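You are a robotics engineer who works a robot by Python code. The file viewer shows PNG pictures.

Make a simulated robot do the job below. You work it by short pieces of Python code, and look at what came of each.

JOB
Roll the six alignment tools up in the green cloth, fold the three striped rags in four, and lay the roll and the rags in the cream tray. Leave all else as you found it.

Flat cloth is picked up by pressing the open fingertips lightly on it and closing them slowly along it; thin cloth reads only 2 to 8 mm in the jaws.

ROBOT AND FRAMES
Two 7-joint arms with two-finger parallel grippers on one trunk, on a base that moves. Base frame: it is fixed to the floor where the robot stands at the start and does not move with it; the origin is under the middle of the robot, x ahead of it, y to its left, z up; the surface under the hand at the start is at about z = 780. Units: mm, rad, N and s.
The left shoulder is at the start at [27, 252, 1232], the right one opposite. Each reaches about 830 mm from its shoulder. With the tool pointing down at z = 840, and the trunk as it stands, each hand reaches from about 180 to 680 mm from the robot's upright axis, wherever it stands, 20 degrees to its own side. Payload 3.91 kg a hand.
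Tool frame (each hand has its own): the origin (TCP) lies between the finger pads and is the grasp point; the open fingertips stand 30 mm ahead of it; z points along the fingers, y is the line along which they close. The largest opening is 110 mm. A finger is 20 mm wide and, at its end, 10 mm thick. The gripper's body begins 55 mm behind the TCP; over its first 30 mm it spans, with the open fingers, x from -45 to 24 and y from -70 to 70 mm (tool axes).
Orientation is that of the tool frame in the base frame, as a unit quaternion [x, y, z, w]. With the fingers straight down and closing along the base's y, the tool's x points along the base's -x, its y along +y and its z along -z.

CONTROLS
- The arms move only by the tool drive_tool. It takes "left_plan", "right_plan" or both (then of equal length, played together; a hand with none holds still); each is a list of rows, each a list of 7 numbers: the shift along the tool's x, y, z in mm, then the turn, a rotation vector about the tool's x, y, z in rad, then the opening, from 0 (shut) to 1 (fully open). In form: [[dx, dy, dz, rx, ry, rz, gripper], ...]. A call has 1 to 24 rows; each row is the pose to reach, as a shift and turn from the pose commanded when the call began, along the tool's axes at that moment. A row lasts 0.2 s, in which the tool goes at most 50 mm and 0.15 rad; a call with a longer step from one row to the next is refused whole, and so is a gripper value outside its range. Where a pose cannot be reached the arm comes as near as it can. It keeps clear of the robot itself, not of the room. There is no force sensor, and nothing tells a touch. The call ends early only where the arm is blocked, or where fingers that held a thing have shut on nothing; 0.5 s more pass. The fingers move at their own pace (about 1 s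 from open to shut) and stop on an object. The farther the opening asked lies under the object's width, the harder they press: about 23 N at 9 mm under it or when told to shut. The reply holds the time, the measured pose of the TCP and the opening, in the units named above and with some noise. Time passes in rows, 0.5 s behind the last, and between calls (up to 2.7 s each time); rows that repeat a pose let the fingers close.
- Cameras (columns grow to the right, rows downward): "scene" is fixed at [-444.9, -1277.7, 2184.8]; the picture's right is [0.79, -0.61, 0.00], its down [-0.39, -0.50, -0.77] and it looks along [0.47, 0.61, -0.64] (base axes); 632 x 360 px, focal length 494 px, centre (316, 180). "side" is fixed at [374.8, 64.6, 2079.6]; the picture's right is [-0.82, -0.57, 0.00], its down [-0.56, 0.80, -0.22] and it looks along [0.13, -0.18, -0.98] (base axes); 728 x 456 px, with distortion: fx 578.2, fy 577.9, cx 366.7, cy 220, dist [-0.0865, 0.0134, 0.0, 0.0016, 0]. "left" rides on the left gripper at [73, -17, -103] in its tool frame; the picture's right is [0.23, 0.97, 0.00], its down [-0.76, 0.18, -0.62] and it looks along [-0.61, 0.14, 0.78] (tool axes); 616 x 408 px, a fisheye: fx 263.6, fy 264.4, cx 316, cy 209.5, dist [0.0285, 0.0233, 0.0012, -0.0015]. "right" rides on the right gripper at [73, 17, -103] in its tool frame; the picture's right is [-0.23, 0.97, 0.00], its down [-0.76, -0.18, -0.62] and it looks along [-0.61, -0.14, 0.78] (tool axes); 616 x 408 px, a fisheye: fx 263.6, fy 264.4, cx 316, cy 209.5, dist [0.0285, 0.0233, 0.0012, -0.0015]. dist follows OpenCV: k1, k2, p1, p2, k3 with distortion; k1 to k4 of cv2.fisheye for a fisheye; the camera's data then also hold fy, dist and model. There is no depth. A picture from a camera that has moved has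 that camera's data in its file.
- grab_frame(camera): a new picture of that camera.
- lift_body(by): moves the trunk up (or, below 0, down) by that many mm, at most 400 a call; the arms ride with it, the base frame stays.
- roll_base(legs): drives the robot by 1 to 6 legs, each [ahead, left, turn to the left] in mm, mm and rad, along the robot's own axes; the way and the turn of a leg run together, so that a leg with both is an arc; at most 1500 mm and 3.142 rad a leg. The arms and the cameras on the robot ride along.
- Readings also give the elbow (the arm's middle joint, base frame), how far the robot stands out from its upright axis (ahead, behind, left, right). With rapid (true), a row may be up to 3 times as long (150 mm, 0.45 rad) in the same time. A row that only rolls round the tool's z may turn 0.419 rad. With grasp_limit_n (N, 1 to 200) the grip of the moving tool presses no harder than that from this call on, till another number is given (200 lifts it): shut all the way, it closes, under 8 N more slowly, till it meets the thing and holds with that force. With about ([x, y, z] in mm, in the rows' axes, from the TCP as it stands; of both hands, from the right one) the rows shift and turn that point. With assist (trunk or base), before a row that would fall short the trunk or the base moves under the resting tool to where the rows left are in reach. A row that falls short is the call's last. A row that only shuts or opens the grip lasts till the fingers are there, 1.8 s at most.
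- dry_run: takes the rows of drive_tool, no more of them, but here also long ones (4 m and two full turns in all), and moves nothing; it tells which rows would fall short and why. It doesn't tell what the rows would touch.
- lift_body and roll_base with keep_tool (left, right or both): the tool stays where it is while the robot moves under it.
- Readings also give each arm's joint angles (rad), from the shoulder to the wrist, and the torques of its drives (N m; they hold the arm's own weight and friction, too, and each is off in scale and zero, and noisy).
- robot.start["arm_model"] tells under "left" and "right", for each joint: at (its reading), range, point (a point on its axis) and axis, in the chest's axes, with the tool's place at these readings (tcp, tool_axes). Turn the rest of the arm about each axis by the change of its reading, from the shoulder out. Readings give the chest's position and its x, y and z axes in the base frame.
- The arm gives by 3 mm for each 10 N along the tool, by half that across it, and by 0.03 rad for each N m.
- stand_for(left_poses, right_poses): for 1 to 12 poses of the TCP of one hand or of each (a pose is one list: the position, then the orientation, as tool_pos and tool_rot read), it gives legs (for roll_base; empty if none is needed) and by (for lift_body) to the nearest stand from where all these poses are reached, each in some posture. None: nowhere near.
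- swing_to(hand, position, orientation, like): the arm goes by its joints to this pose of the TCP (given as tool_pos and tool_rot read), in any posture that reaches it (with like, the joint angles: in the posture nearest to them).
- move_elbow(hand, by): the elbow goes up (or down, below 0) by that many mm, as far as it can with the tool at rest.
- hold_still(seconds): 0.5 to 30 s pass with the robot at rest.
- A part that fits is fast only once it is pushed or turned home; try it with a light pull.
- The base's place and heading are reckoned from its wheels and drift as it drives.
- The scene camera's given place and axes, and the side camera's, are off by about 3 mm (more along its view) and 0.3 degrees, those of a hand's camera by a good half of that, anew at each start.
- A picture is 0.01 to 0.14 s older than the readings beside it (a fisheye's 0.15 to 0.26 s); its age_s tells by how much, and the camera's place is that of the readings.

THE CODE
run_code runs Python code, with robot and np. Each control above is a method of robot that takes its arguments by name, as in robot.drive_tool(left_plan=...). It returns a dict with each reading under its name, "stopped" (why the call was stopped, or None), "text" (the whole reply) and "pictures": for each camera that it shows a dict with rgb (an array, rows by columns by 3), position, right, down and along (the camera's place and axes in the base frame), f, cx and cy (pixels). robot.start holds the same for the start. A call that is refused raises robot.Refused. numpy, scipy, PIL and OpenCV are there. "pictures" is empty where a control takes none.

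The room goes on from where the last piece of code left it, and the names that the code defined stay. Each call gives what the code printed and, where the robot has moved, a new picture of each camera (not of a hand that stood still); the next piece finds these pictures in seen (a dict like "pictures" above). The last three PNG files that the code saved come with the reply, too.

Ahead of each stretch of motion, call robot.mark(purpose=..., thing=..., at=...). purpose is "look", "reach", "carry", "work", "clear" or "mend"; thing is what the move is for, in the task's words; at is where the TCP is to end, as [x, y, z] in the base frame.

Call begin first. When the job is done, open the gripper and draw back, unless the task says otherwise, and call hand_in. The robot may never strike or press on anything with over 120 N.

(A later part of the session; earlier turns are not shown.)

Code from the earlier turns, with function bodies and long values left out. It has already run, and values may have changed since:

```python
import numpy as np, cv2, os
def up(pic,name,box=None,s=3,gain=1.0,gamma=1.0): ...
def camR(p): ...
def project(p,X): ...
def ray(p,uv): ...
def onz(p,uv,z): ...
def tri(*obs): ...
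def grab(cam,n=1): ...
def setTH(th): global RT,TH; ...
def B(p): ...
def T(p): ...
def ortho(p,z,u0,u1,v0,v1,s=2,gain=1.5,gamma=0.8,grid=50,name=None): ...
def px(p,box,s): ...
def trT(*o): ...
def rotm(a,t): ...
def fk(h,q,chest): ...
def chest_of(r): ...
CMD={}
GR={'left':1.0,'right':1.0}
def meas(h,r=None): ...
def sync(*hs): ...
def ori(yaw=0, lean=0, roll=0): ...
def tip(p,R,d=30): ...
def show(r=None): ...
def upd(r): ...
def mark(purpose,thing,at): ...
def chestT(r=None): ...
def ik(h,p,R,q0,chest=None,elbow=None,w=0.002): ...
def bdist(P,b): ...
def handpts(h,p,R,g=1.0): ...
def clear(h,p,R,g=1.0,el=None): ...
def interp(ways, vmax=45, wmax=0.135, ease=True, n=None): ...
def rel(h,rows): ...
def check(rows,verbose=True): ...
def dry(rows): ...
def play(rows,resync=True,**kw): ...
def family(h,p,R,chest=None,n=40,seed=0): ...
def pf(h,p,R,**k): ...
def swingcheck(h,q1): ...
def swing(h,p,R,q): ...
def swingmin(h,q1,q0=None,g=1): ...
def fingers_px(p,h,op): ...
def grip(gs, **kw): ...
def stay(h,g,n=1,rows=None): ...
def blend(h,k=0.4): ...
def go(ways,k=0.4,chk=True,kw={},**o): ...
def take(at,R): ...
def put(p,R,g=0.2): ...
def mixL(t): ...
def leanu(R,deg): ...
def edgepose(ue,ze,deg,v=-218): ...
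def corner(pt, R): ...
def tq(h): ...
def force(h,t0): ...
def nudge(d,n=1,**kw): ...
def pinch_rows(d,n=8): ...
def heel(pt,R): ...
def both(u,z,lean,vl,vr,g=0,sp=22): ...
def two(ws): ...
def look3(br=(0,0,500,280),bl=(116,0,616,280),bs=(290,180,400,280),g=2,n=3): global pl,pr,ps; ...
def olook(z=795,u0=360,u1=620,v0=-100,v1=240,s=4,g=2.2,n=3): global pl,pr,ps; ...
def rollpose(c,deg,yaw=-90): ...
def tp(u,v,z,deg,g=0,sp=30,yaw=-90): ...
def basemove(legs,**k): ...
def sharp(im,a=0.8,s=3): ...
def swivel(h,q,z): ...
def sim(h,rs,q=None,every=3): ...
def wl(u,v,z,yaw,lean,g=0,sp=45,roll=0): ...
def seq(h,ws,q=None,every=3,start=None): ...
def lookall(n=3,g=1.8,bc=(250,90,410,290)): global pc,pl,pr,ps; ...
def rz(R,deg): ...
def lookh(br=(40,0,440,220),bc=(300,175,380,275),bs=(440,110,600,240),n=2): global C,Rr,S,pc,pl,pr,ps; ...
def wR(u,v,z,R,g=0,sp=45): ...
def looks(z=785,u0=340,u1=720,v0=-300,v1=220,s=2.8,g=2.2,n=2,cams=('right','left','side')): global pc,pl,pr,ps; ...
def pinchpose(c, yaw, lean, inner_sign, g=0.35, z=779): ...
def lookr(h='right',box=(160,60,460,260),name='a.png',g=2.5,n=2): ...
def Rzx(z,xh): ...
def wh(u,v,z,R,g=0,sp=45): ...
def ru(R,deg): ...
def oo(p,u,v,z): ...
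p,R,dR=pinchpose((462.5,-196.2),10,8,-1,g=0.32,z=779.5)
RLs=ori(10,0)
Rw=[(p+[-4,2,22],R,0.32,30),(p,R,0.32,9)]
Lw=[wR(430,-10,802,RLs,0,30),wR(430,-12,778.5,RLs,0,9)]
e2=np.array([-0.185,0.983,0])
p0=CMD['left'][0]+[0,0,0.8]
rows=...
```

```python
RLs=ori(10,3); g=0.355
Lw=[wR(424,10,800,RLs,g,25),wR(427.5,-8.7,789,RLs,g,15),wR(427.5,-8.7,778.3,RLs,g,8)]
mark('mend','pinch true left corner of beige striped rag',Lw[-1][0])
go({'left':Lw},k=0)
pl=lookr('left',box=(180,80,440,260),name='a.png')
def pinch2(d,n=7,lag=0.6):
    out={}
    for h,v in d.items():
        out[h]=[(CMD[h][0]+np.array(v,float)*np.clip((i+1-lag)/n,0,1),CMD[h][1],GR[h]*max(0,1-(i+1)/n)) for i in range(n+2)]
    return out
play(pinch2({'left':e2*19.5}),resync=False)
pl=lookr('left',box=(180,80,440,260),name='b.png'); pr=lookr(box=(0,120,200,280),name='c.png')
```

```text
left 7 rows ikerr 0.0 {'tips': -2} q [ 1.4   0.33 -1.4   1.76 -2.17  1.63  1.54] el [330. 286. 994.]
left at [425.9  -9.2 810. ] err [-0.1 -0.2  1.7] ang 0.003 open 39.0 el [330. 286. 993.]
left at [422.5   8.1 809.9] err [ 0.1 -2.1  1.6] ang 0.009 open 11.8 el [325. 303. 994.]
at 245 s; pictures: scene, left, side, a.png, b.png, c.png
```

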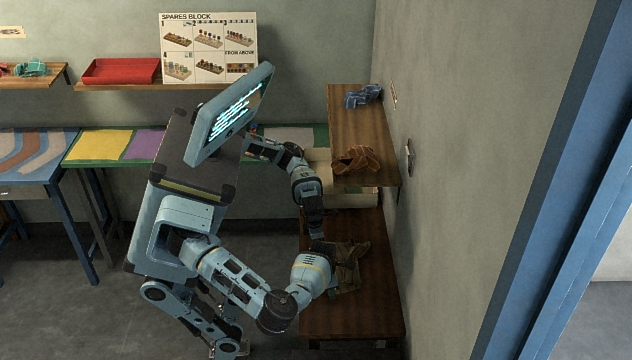

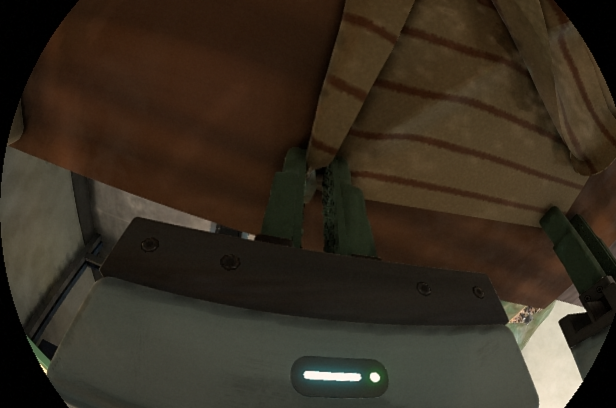

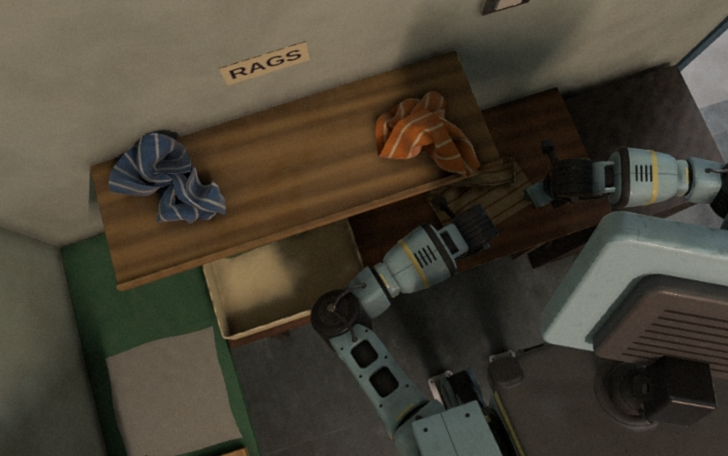

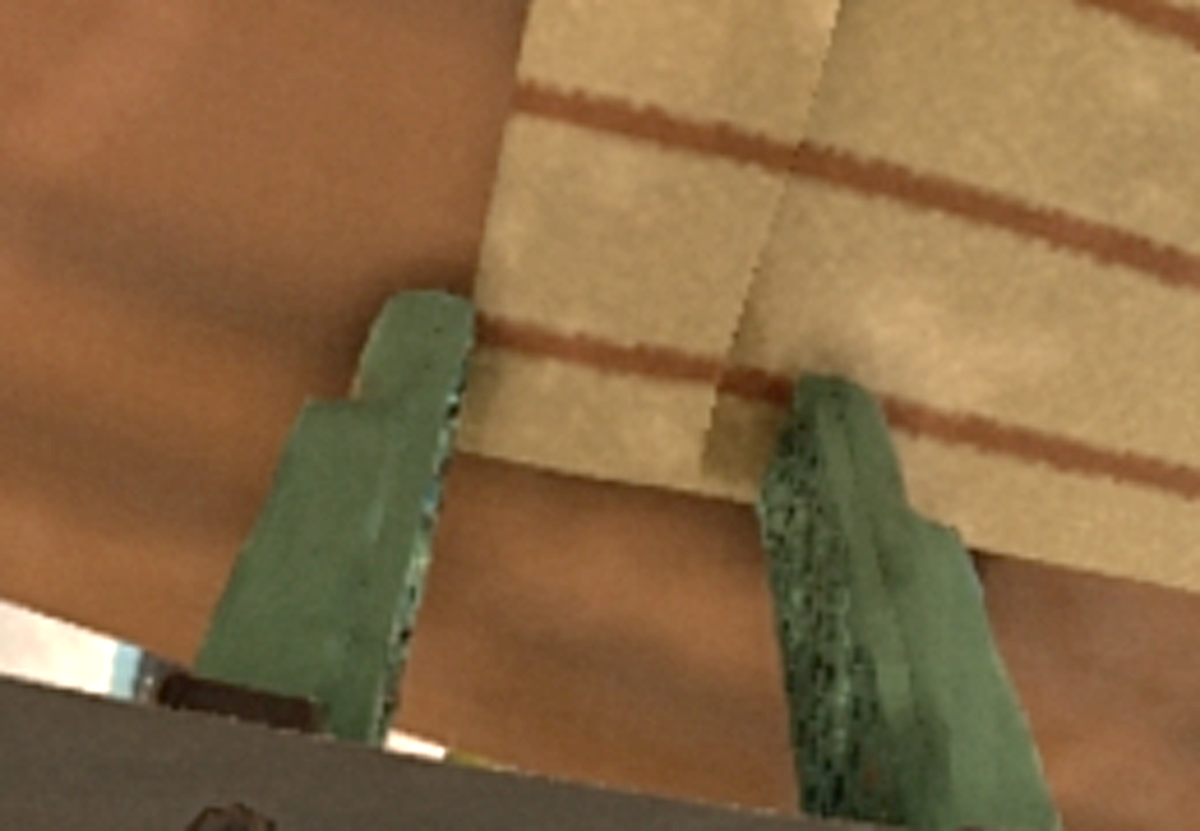

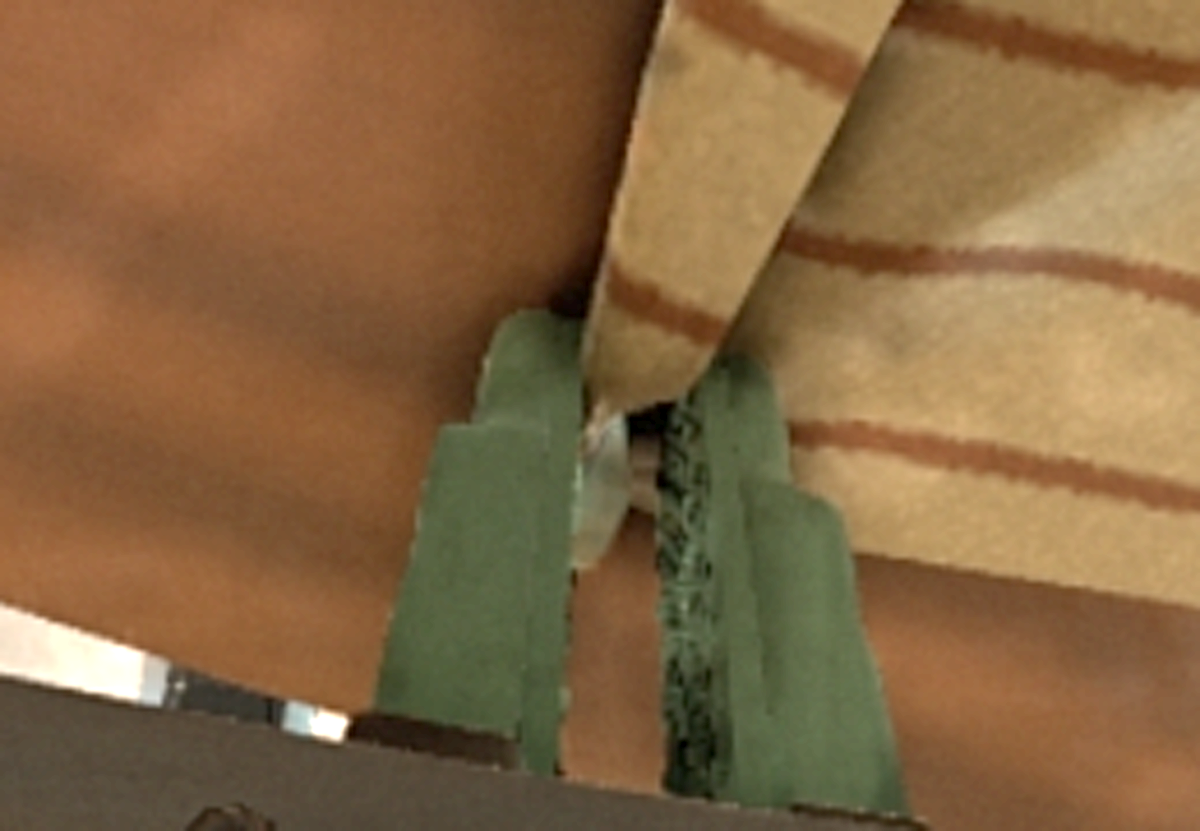

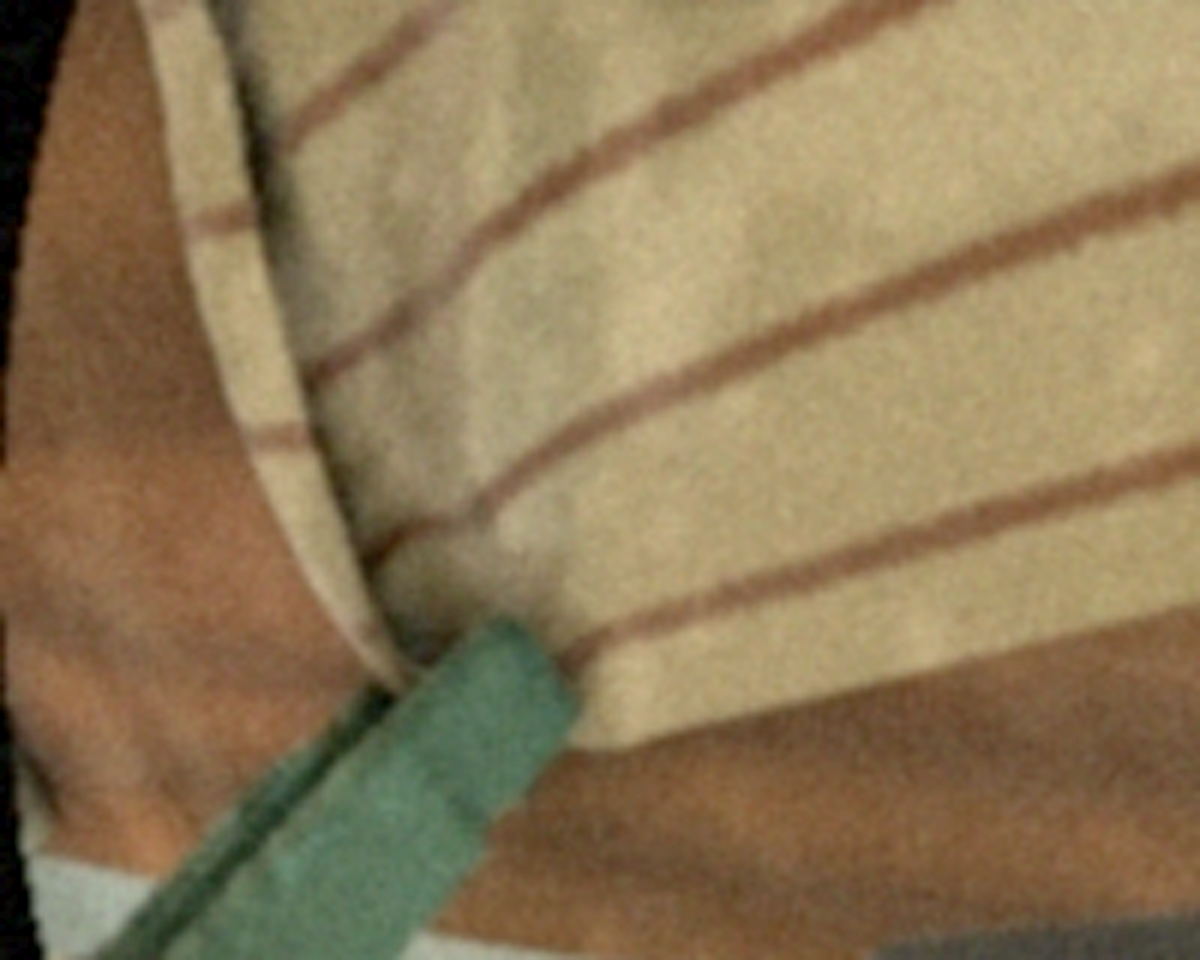

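```python
pl=grab('left',4); pr=grab('right',6)
up(pl,'a.png',box=(260,0,440,230),s=5,gain=2.3,gamma=0.8); up(pr,'b.png',box=(0,60,140,260),s=6,gain=2.4,gamma=0.8)
L=px(pl,(260,0,440,230),5); Rr=px(pr,(0,60,140,260),6)
r=robot.grab_frame(camera='scene'); print({k:r[k] for k in r if 'open' in k})
```

```text
{}
at 245 s; pictures: a.png, b.png
```

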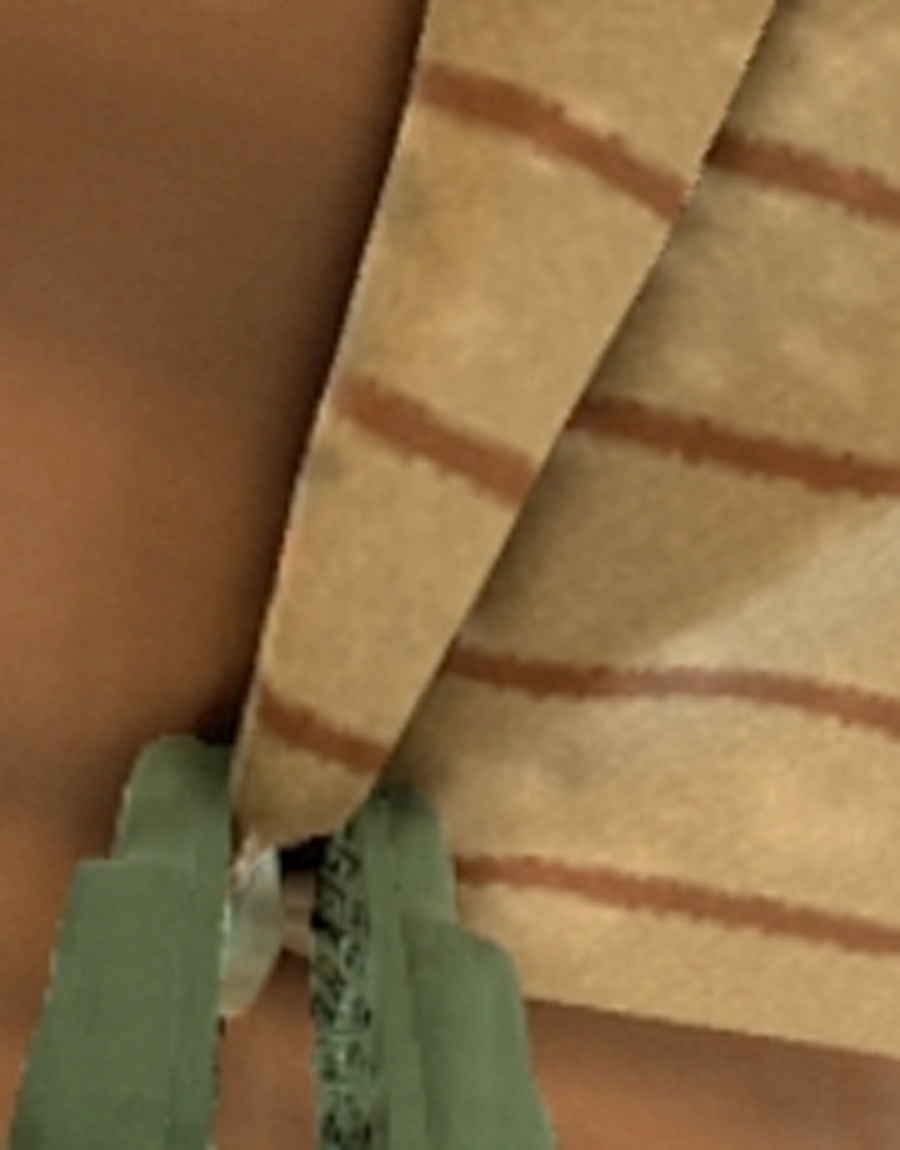

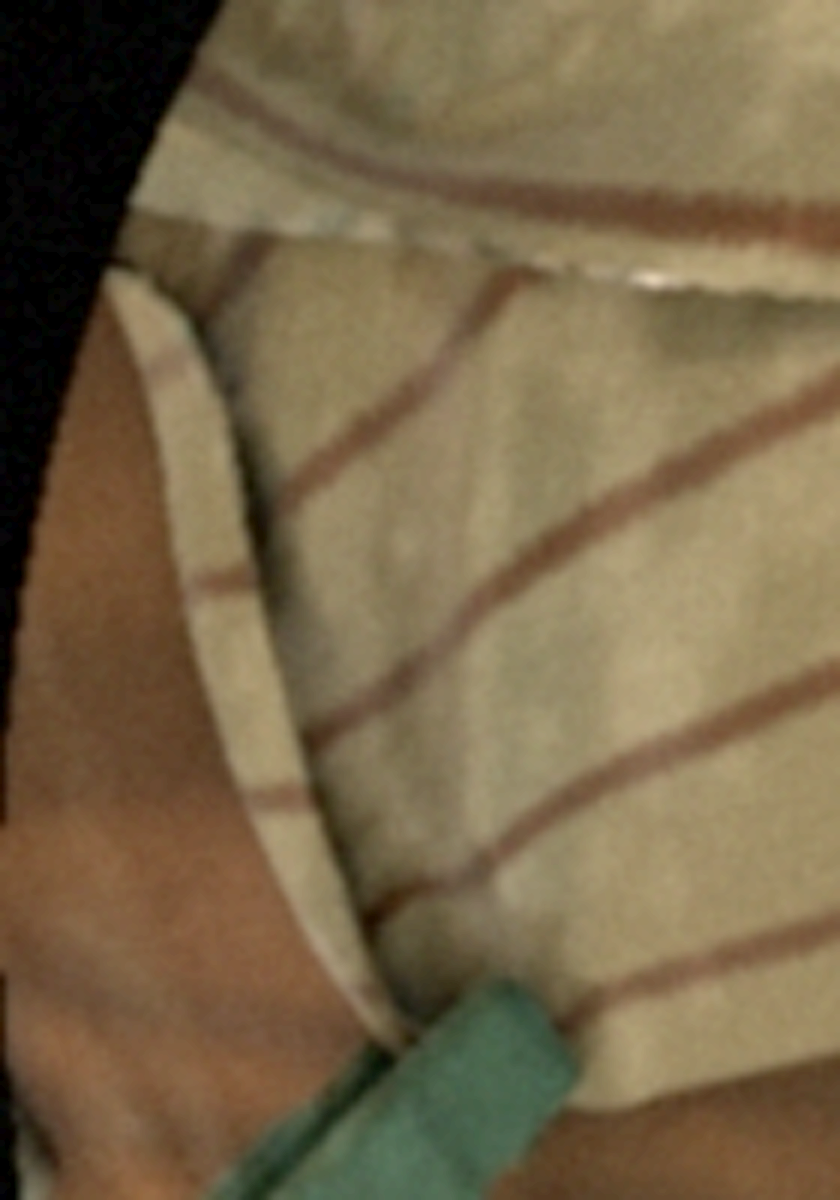

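```python
p=CMD['left'][0]
rows=pinch2({'right':dR*0.9},n=6,lag=0.8)
rows['left']=[(p+[0,0,min(5,2.0+1.0*i)],RLs,0) for i in range(len(rows['right']))]
mark('work','pinch near corners of beige striped rag',rows['right'][-1][0])
play(rows,resync=False)
pl=lookr('left',box=(180,40,440,240),name='a.png'); pr=lookr(box=(180,80,440,260),name='b.png')
```

```text
right at [ 468.1 -197.2  813.8] err [ 0.6 -0.1  3.3] ang 0.005 open 0.0 el [ 315. -477. 1061.]
left at [422.5  10.4 813.4] err [0.2 0.2 0.1] ang 0.006 open 11.7 el [325. 305. 996.]
at 247 s; pictures: scene, right, left, side, a.png, b.png
```

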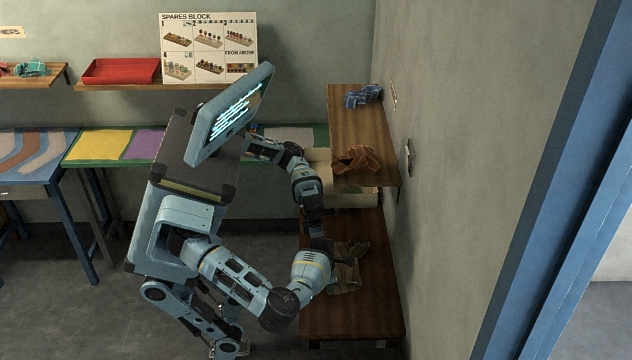

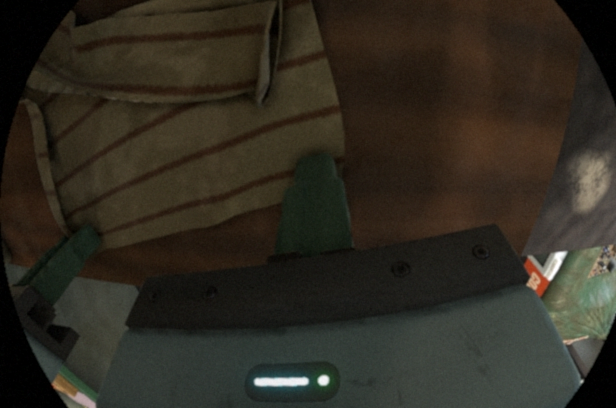

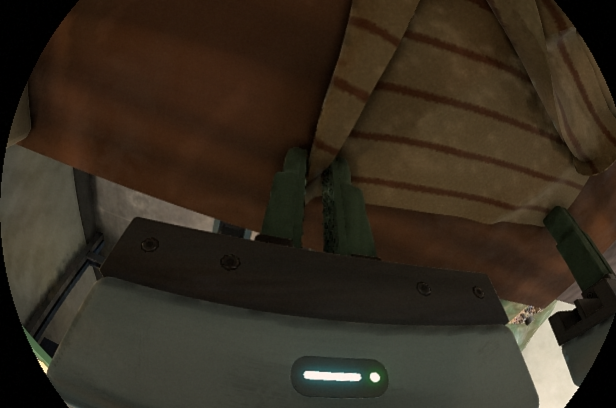

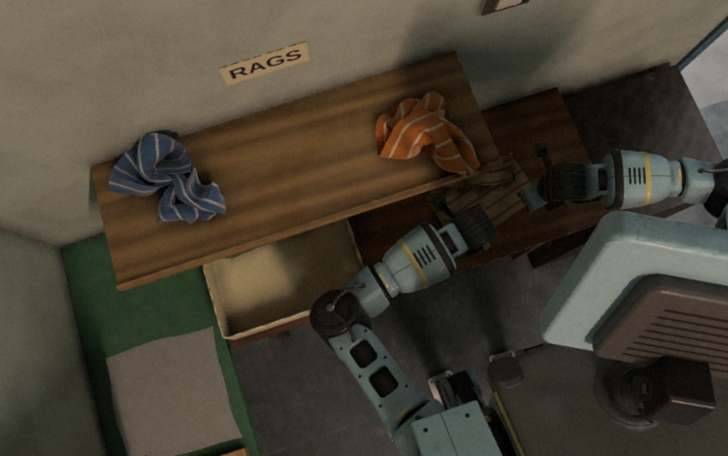

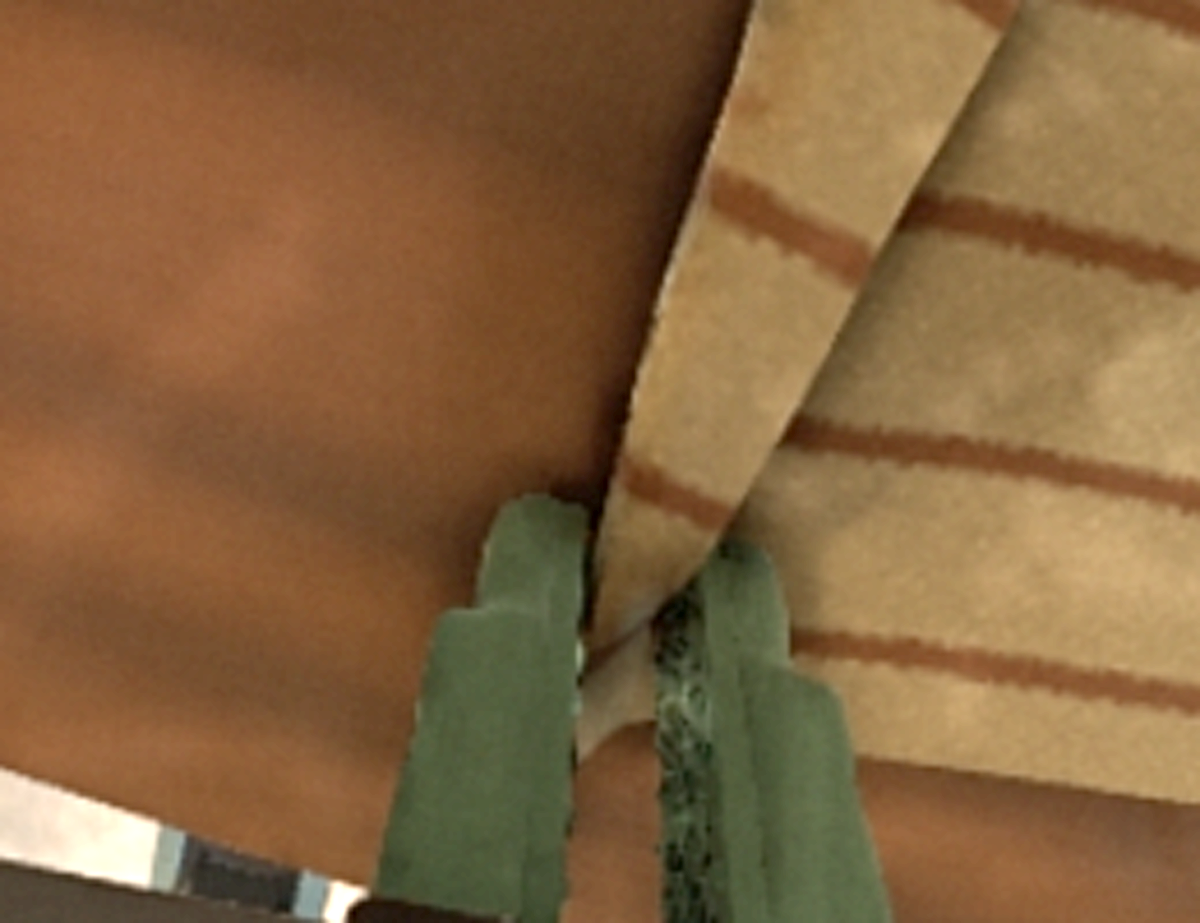

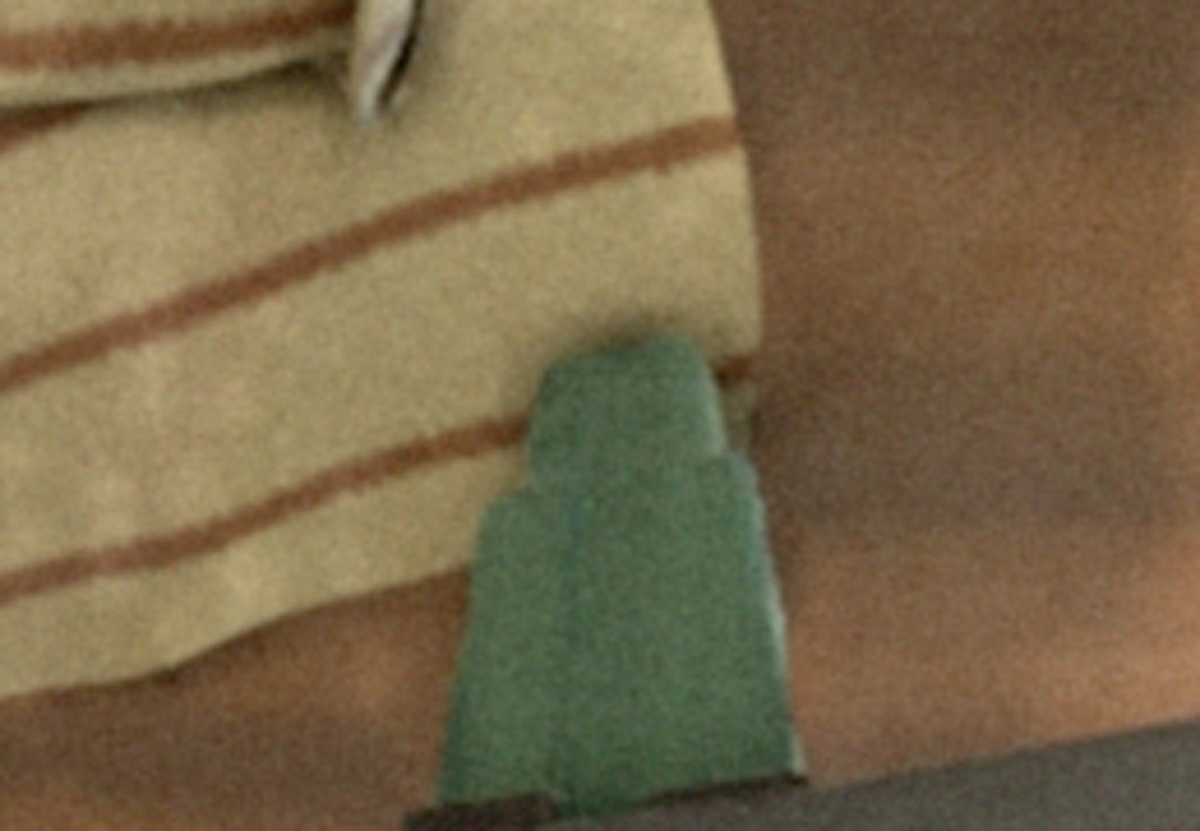

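```python
Rg=ori(-35,2); dg=np.array([np.cos(np.radians(55)),np.sin(np.radians(55)),0])
Cc=np.array([457,-214,0.])
c=Cc+dg*28
Rw=[(CMD['right'][0]+[0,0,10],CMD['right'][1],0.1,10),wR(c[0],c[1],800,Rg,0.3,20)]
mark('mend','pinch near right corner of beige striped rag anew',Rw[-1][0])
go({'right':Rw},k=0.5)
pr=grab('right',3); ortho(pr,781,410,530,-260,-120,s=8,gain=2.2,grid=10,name='a.png');
```

```text
right 9 rows ikerr 0.0 {'tips': 5} q [ 1.57  0.59 -1.48  1.77 -1.97  1.51  1.79] el [ 324. -458. 1051.]
right at [ 472.6 -190.1  829.9] err [ 0.4  0.4 -0.1] ang 0.007 open 32.0 el [ 324. -457. 1051.]
at 249 s; pictures: scene, right, side, a.png
```

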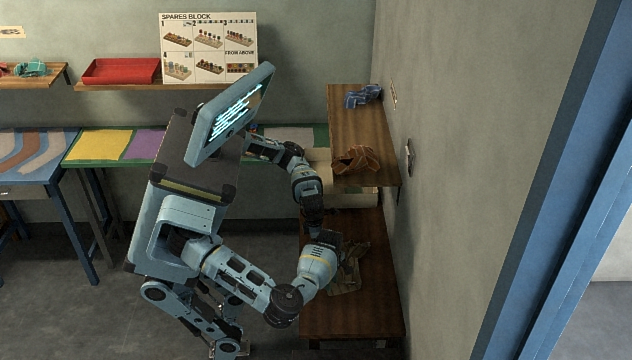

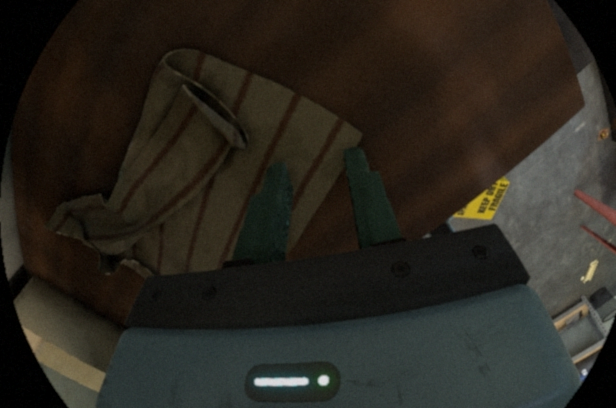

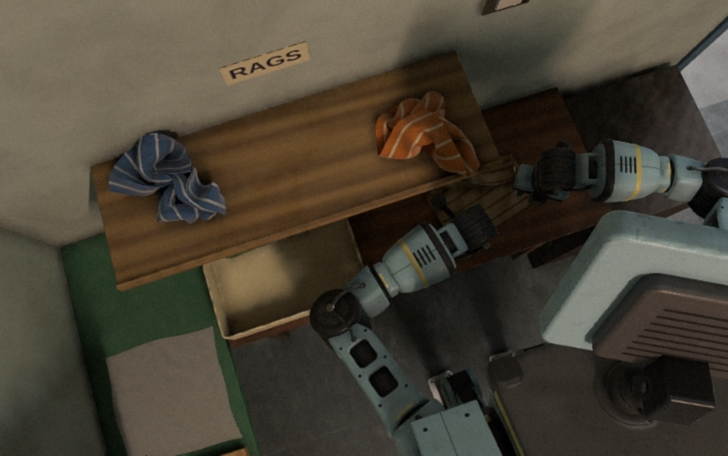

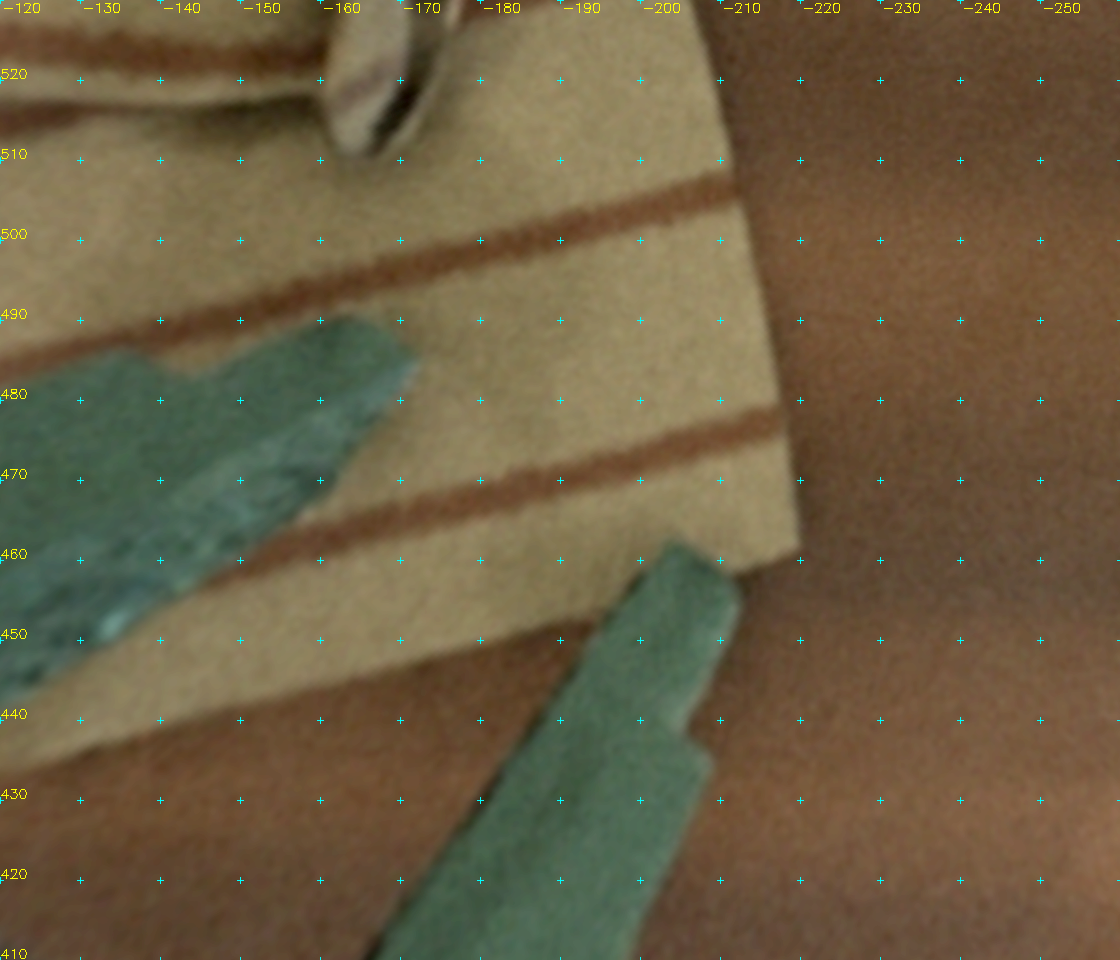

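```python
Rg=ori(-33,0); dg=np.array([np.cos(np.radians(57)),np.sin(np.radians(57)),0])
c=np.array([461.5,-220,0])+dg*27
mark('mend','pinch near right corner of beige striped rag anew',[c[0],c[1],810])
go({'right':[wR(c[0],c[1],789,Rg,0.3,12),wR(c[0],c[1],779.8,Rg,0.3,8)]},k=0)
pr=lookr(box=(200,90,420,240),name='a.png')
play(pinch2({'right':[0,0,0]},n=6),resync=False)
pr=lookr(box=(200,90,420,240),name='b.png')
```

```text
right 4 rows ikerr 0.0 {'tips': 0} q [ 1.54  0.59 -1.48  1.72 -1.96  1.47  1.7 ] el [ 320. -460. 1043.]
right at [ 476.5 -197.1  813.1] err [0.3 0.2 3.3] ang 0.005 open 32.2 el [ 320. -460. 1045.]
right at [ 476.7 -196.5  813.1] err [0.5 0.8 3.3] ang 0.005 open 1.9 el [ 320. -460. 1044.]
at 253 s; pictures: scene, right, side, a.png, b.png
```

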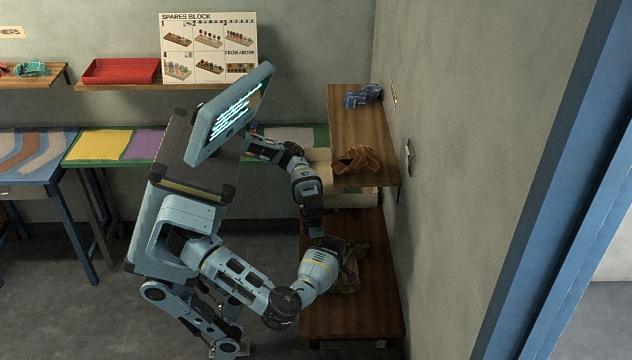

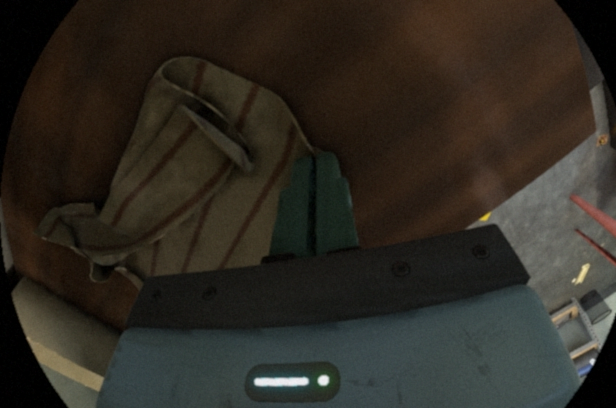

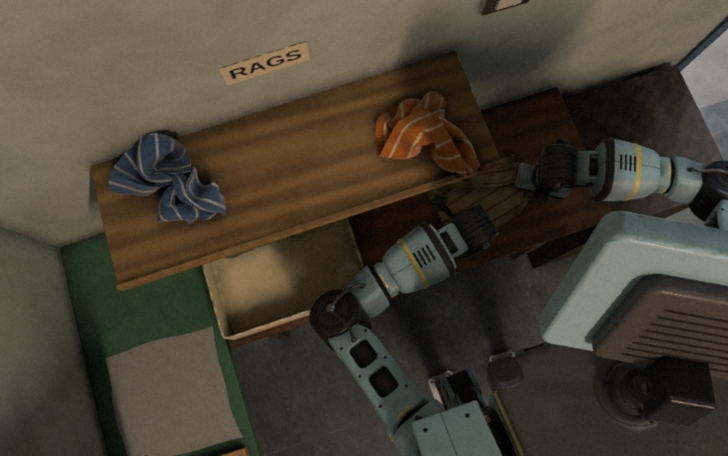

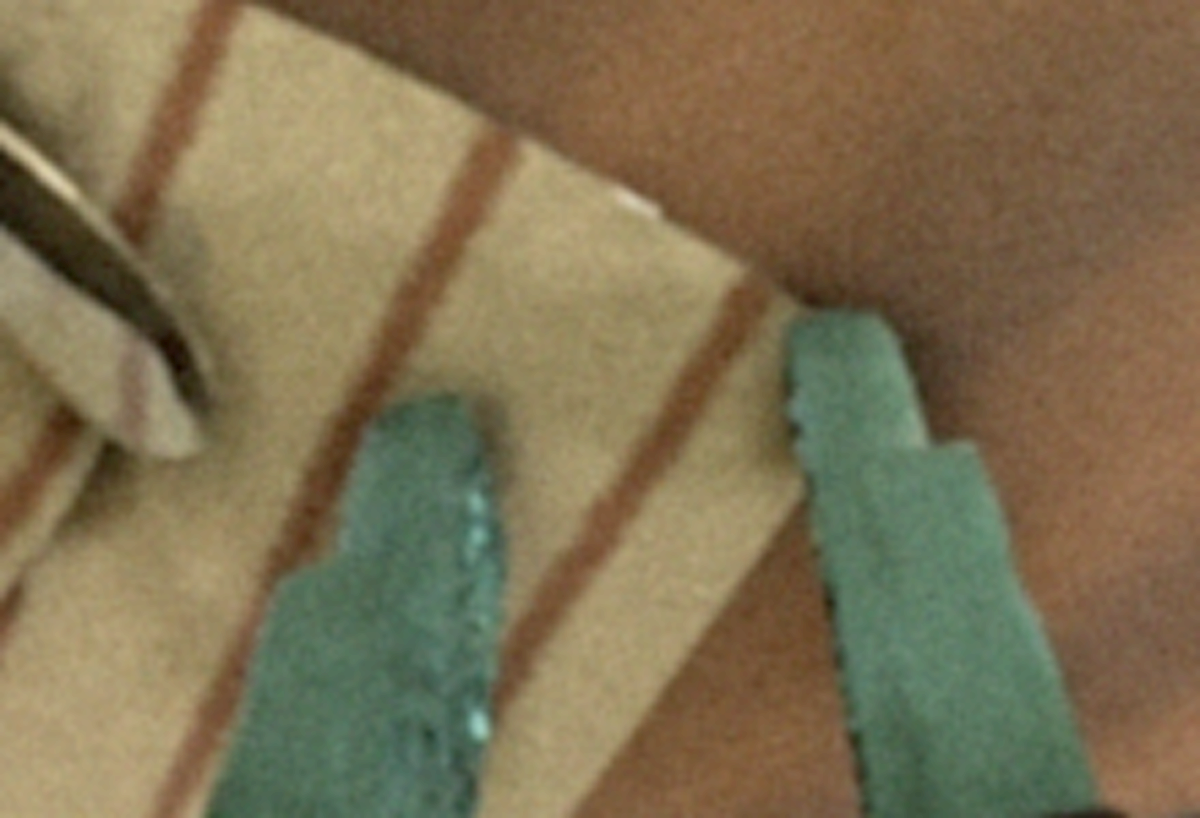

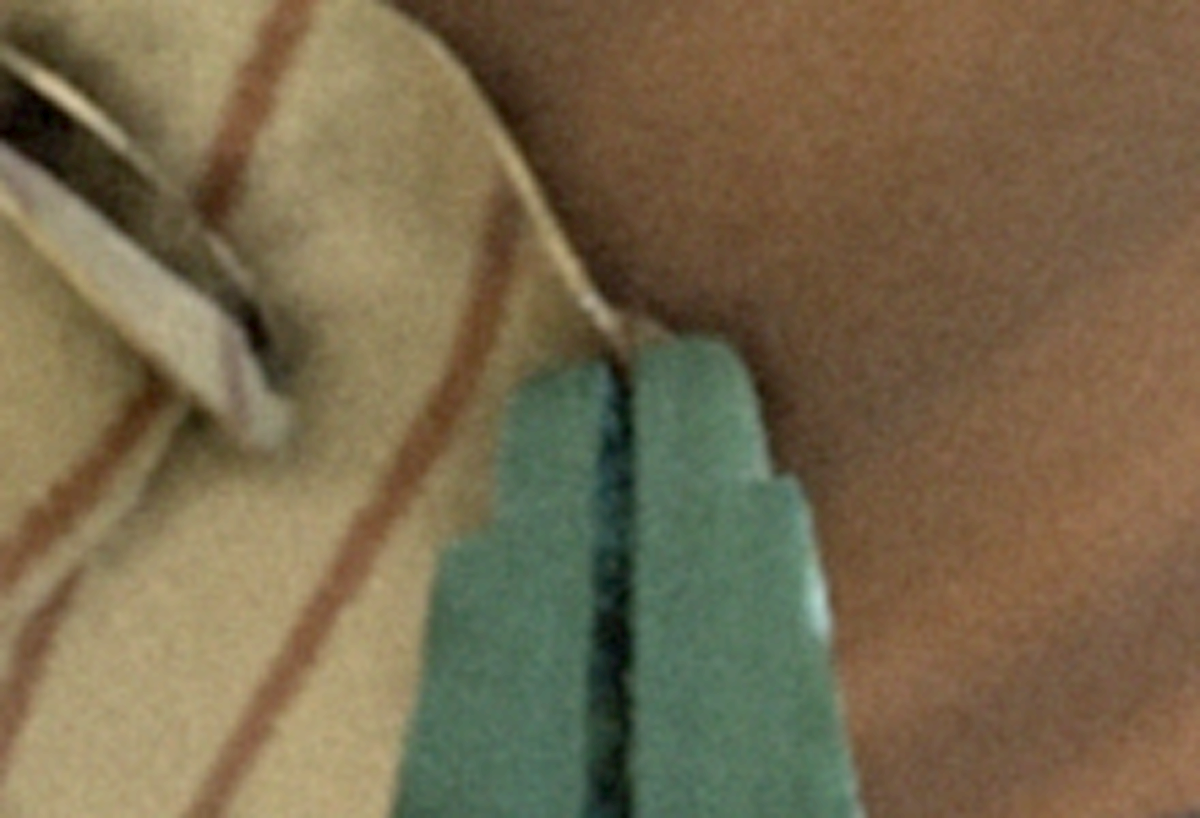

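```python
Lw=[wR(422,11,800,ori(10,3),0,10),wR(412,18,850,ori(8,6),0,25)]
Rw=[wR(474,-197,798,Rg,0,10),wR(445,-194,850,ori(-35,3),0,25)]
mark('carry','lift beige striped rag by its near corners',Rw[-1][0])
go({'left':Lw,'right':Rw})
pl=lookr('left',box=(200,20,600,280),name='a.png'); pr=lookr(box=(20,60,420,320),name='b.png')
```

```text
left 6 rows ikerr 0.0 {'shelf': 52, 'lip': 52, 'tips': 5} q [ 1.48  0.42 -1.33  2.   -2.09  1.77  1.6 ] el [ 336.  315. 1020.]
right 6 rows ikerr 0.0 {'tips': 2} q [ 1.62  0.64 -1.44  1.95 -1.92  1.61  1.89] el [ 321. -474. 1071.]
left at [409.6  18.1 879.9] err [0.7 0.5 0.1] ang 0.008 open 11.7 el [ 336.  315. 1019.]
right at [ 443.4 -193.2  880.1] err [-0.3 -0.1  0.1] ang 0.004 open 1.8 el [ 322. -475. 1072.]
at 255 s; pictures: scene, right, left, side, a.png, b.png
```

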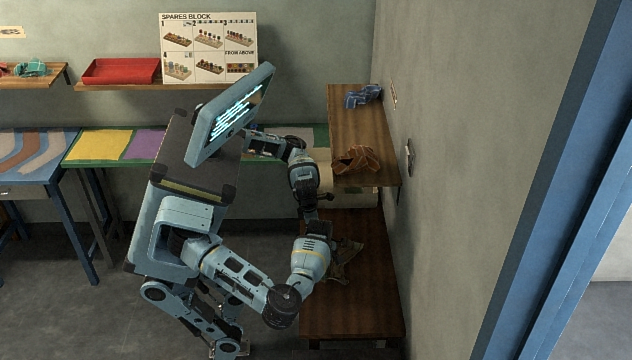

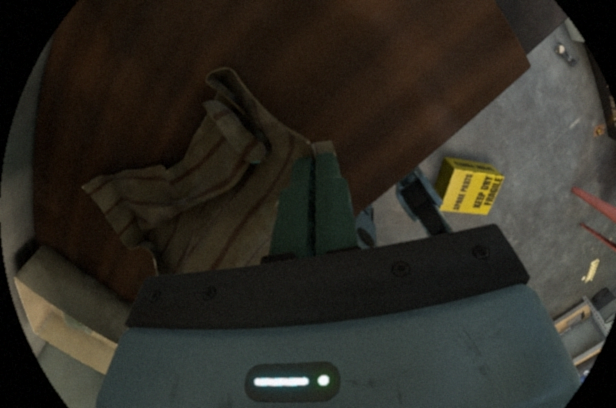

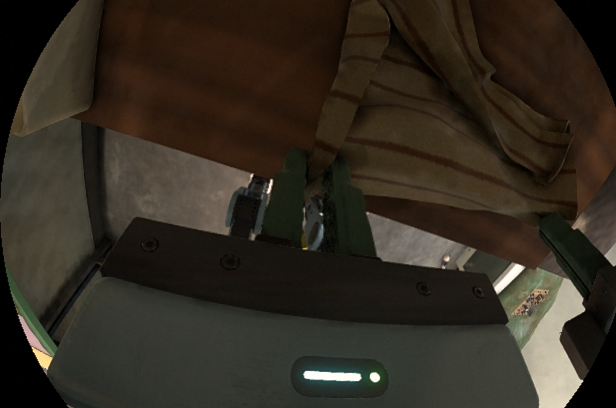

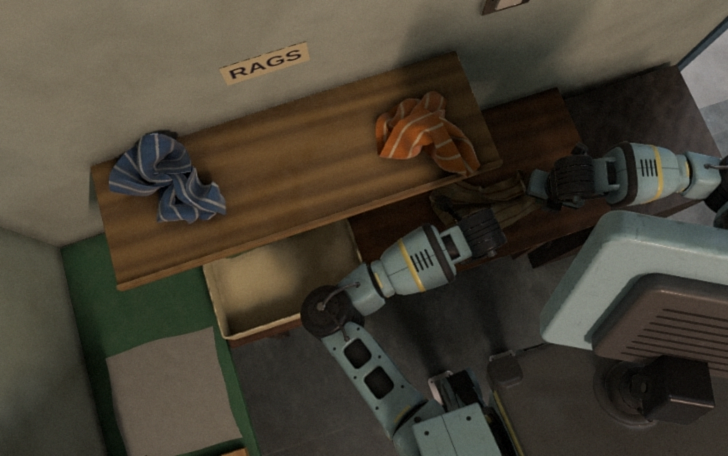

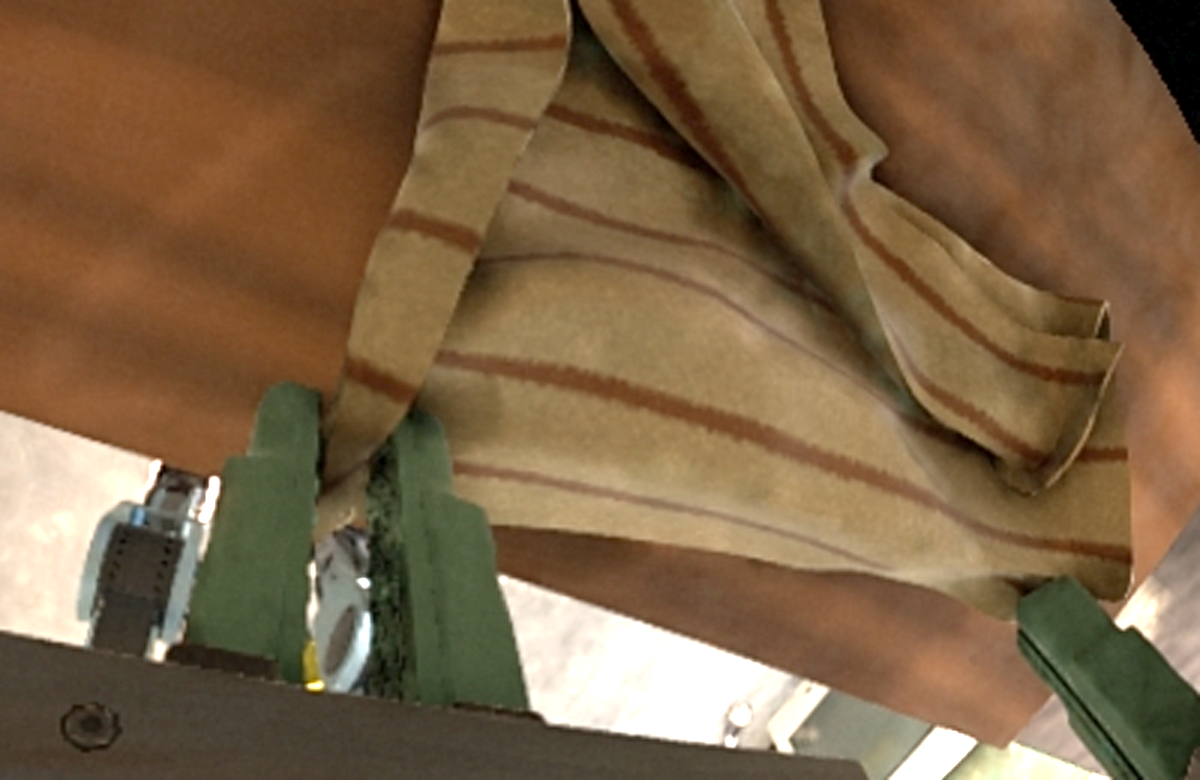

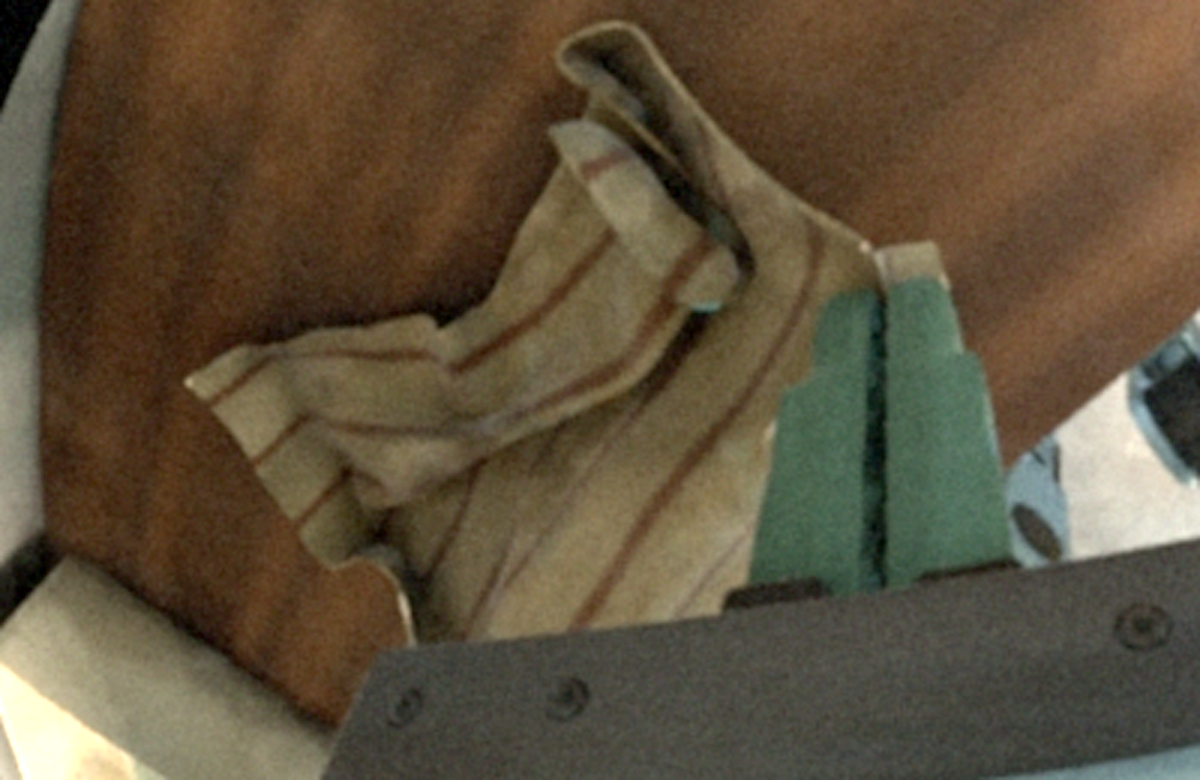

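```python
La=ru(ori(5,8),-18); Lb=ru(ori(0,8),-35)
Lw=[wR(390,24,960,La,0,35),wR(350,28,1045,Lb,0,30)]
Rw=[wR(402,-192,960,ori(-38,4),0,35),wR(350,-190,1048,ori(-42,4),0,30)]
rows=interp({'left':Lw,'right':Rw}); dry(rows)
mark('carry','hang beige striped rag from its two corners',Rw[-1][0])
go({'left':Lw,'right':Rw})
```

```text
every row is in reach
left 8 rows ikerr 0.0 {'shelf': 20, 'lip': 20} q [ 1.48  0.73 -0.78  2.45 -1.64  1.52  1.6 ] el [ 296.  413. 1058.]
right 8 rows ikerr 0.0 {} q [ 1.97  0.63 -1.19  2.28 -1.38  1.91  2.39] el [ 339. -474. 1173.]
left at [ 344.9   44.7 1069.6] err [-1.  -0.3  0.3] ang 0.004 open 11.6 el [ 296.  415. 1063.]
right at [ 348.4 -188.  1078.6] err [-0.   0.6  0.7] ang 0.003 open 1.8 el [ 329. -483. 1214.]
at 258 s; pictures: scene, right, left, side
```

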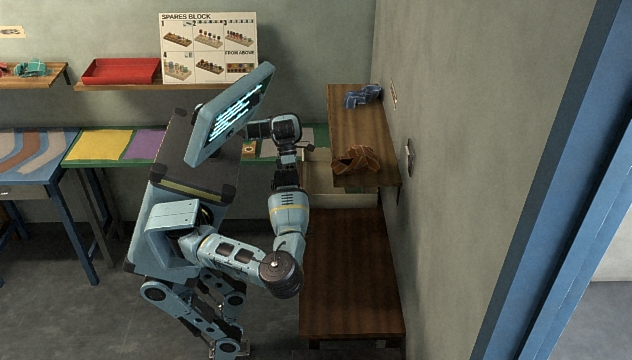

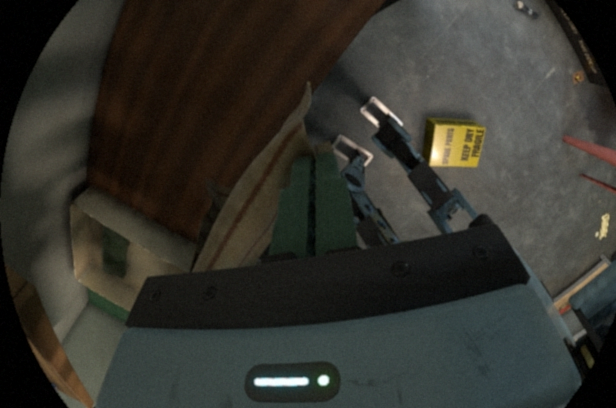

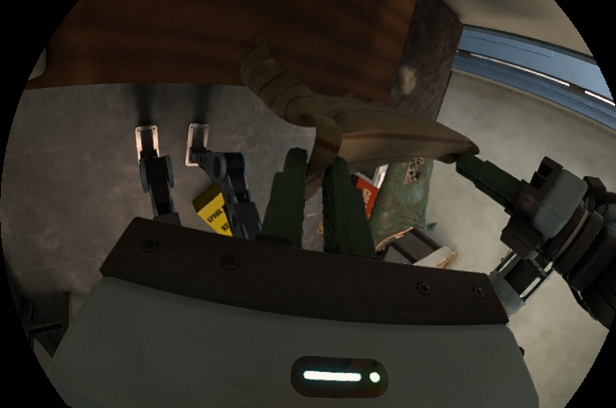

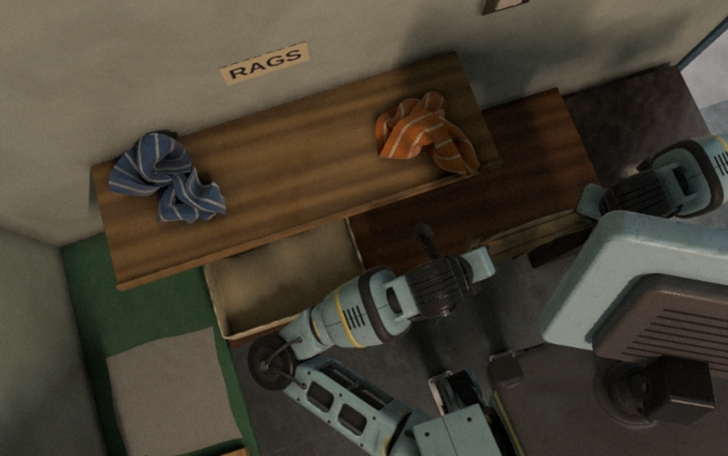

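```python
pl=lookr('left',box=(130,20,616,320),name='a.png',n=1); pr=lookr(box=(20,60,420,320),name='b.png',n=1); ps=grab('side',2); up(ps,'c.png',box=(420,180,620,310),s=6,gain=2.2,gamma=0.8)
```

```text
at 260 s; pictures: a.png, b.png, c.png
```

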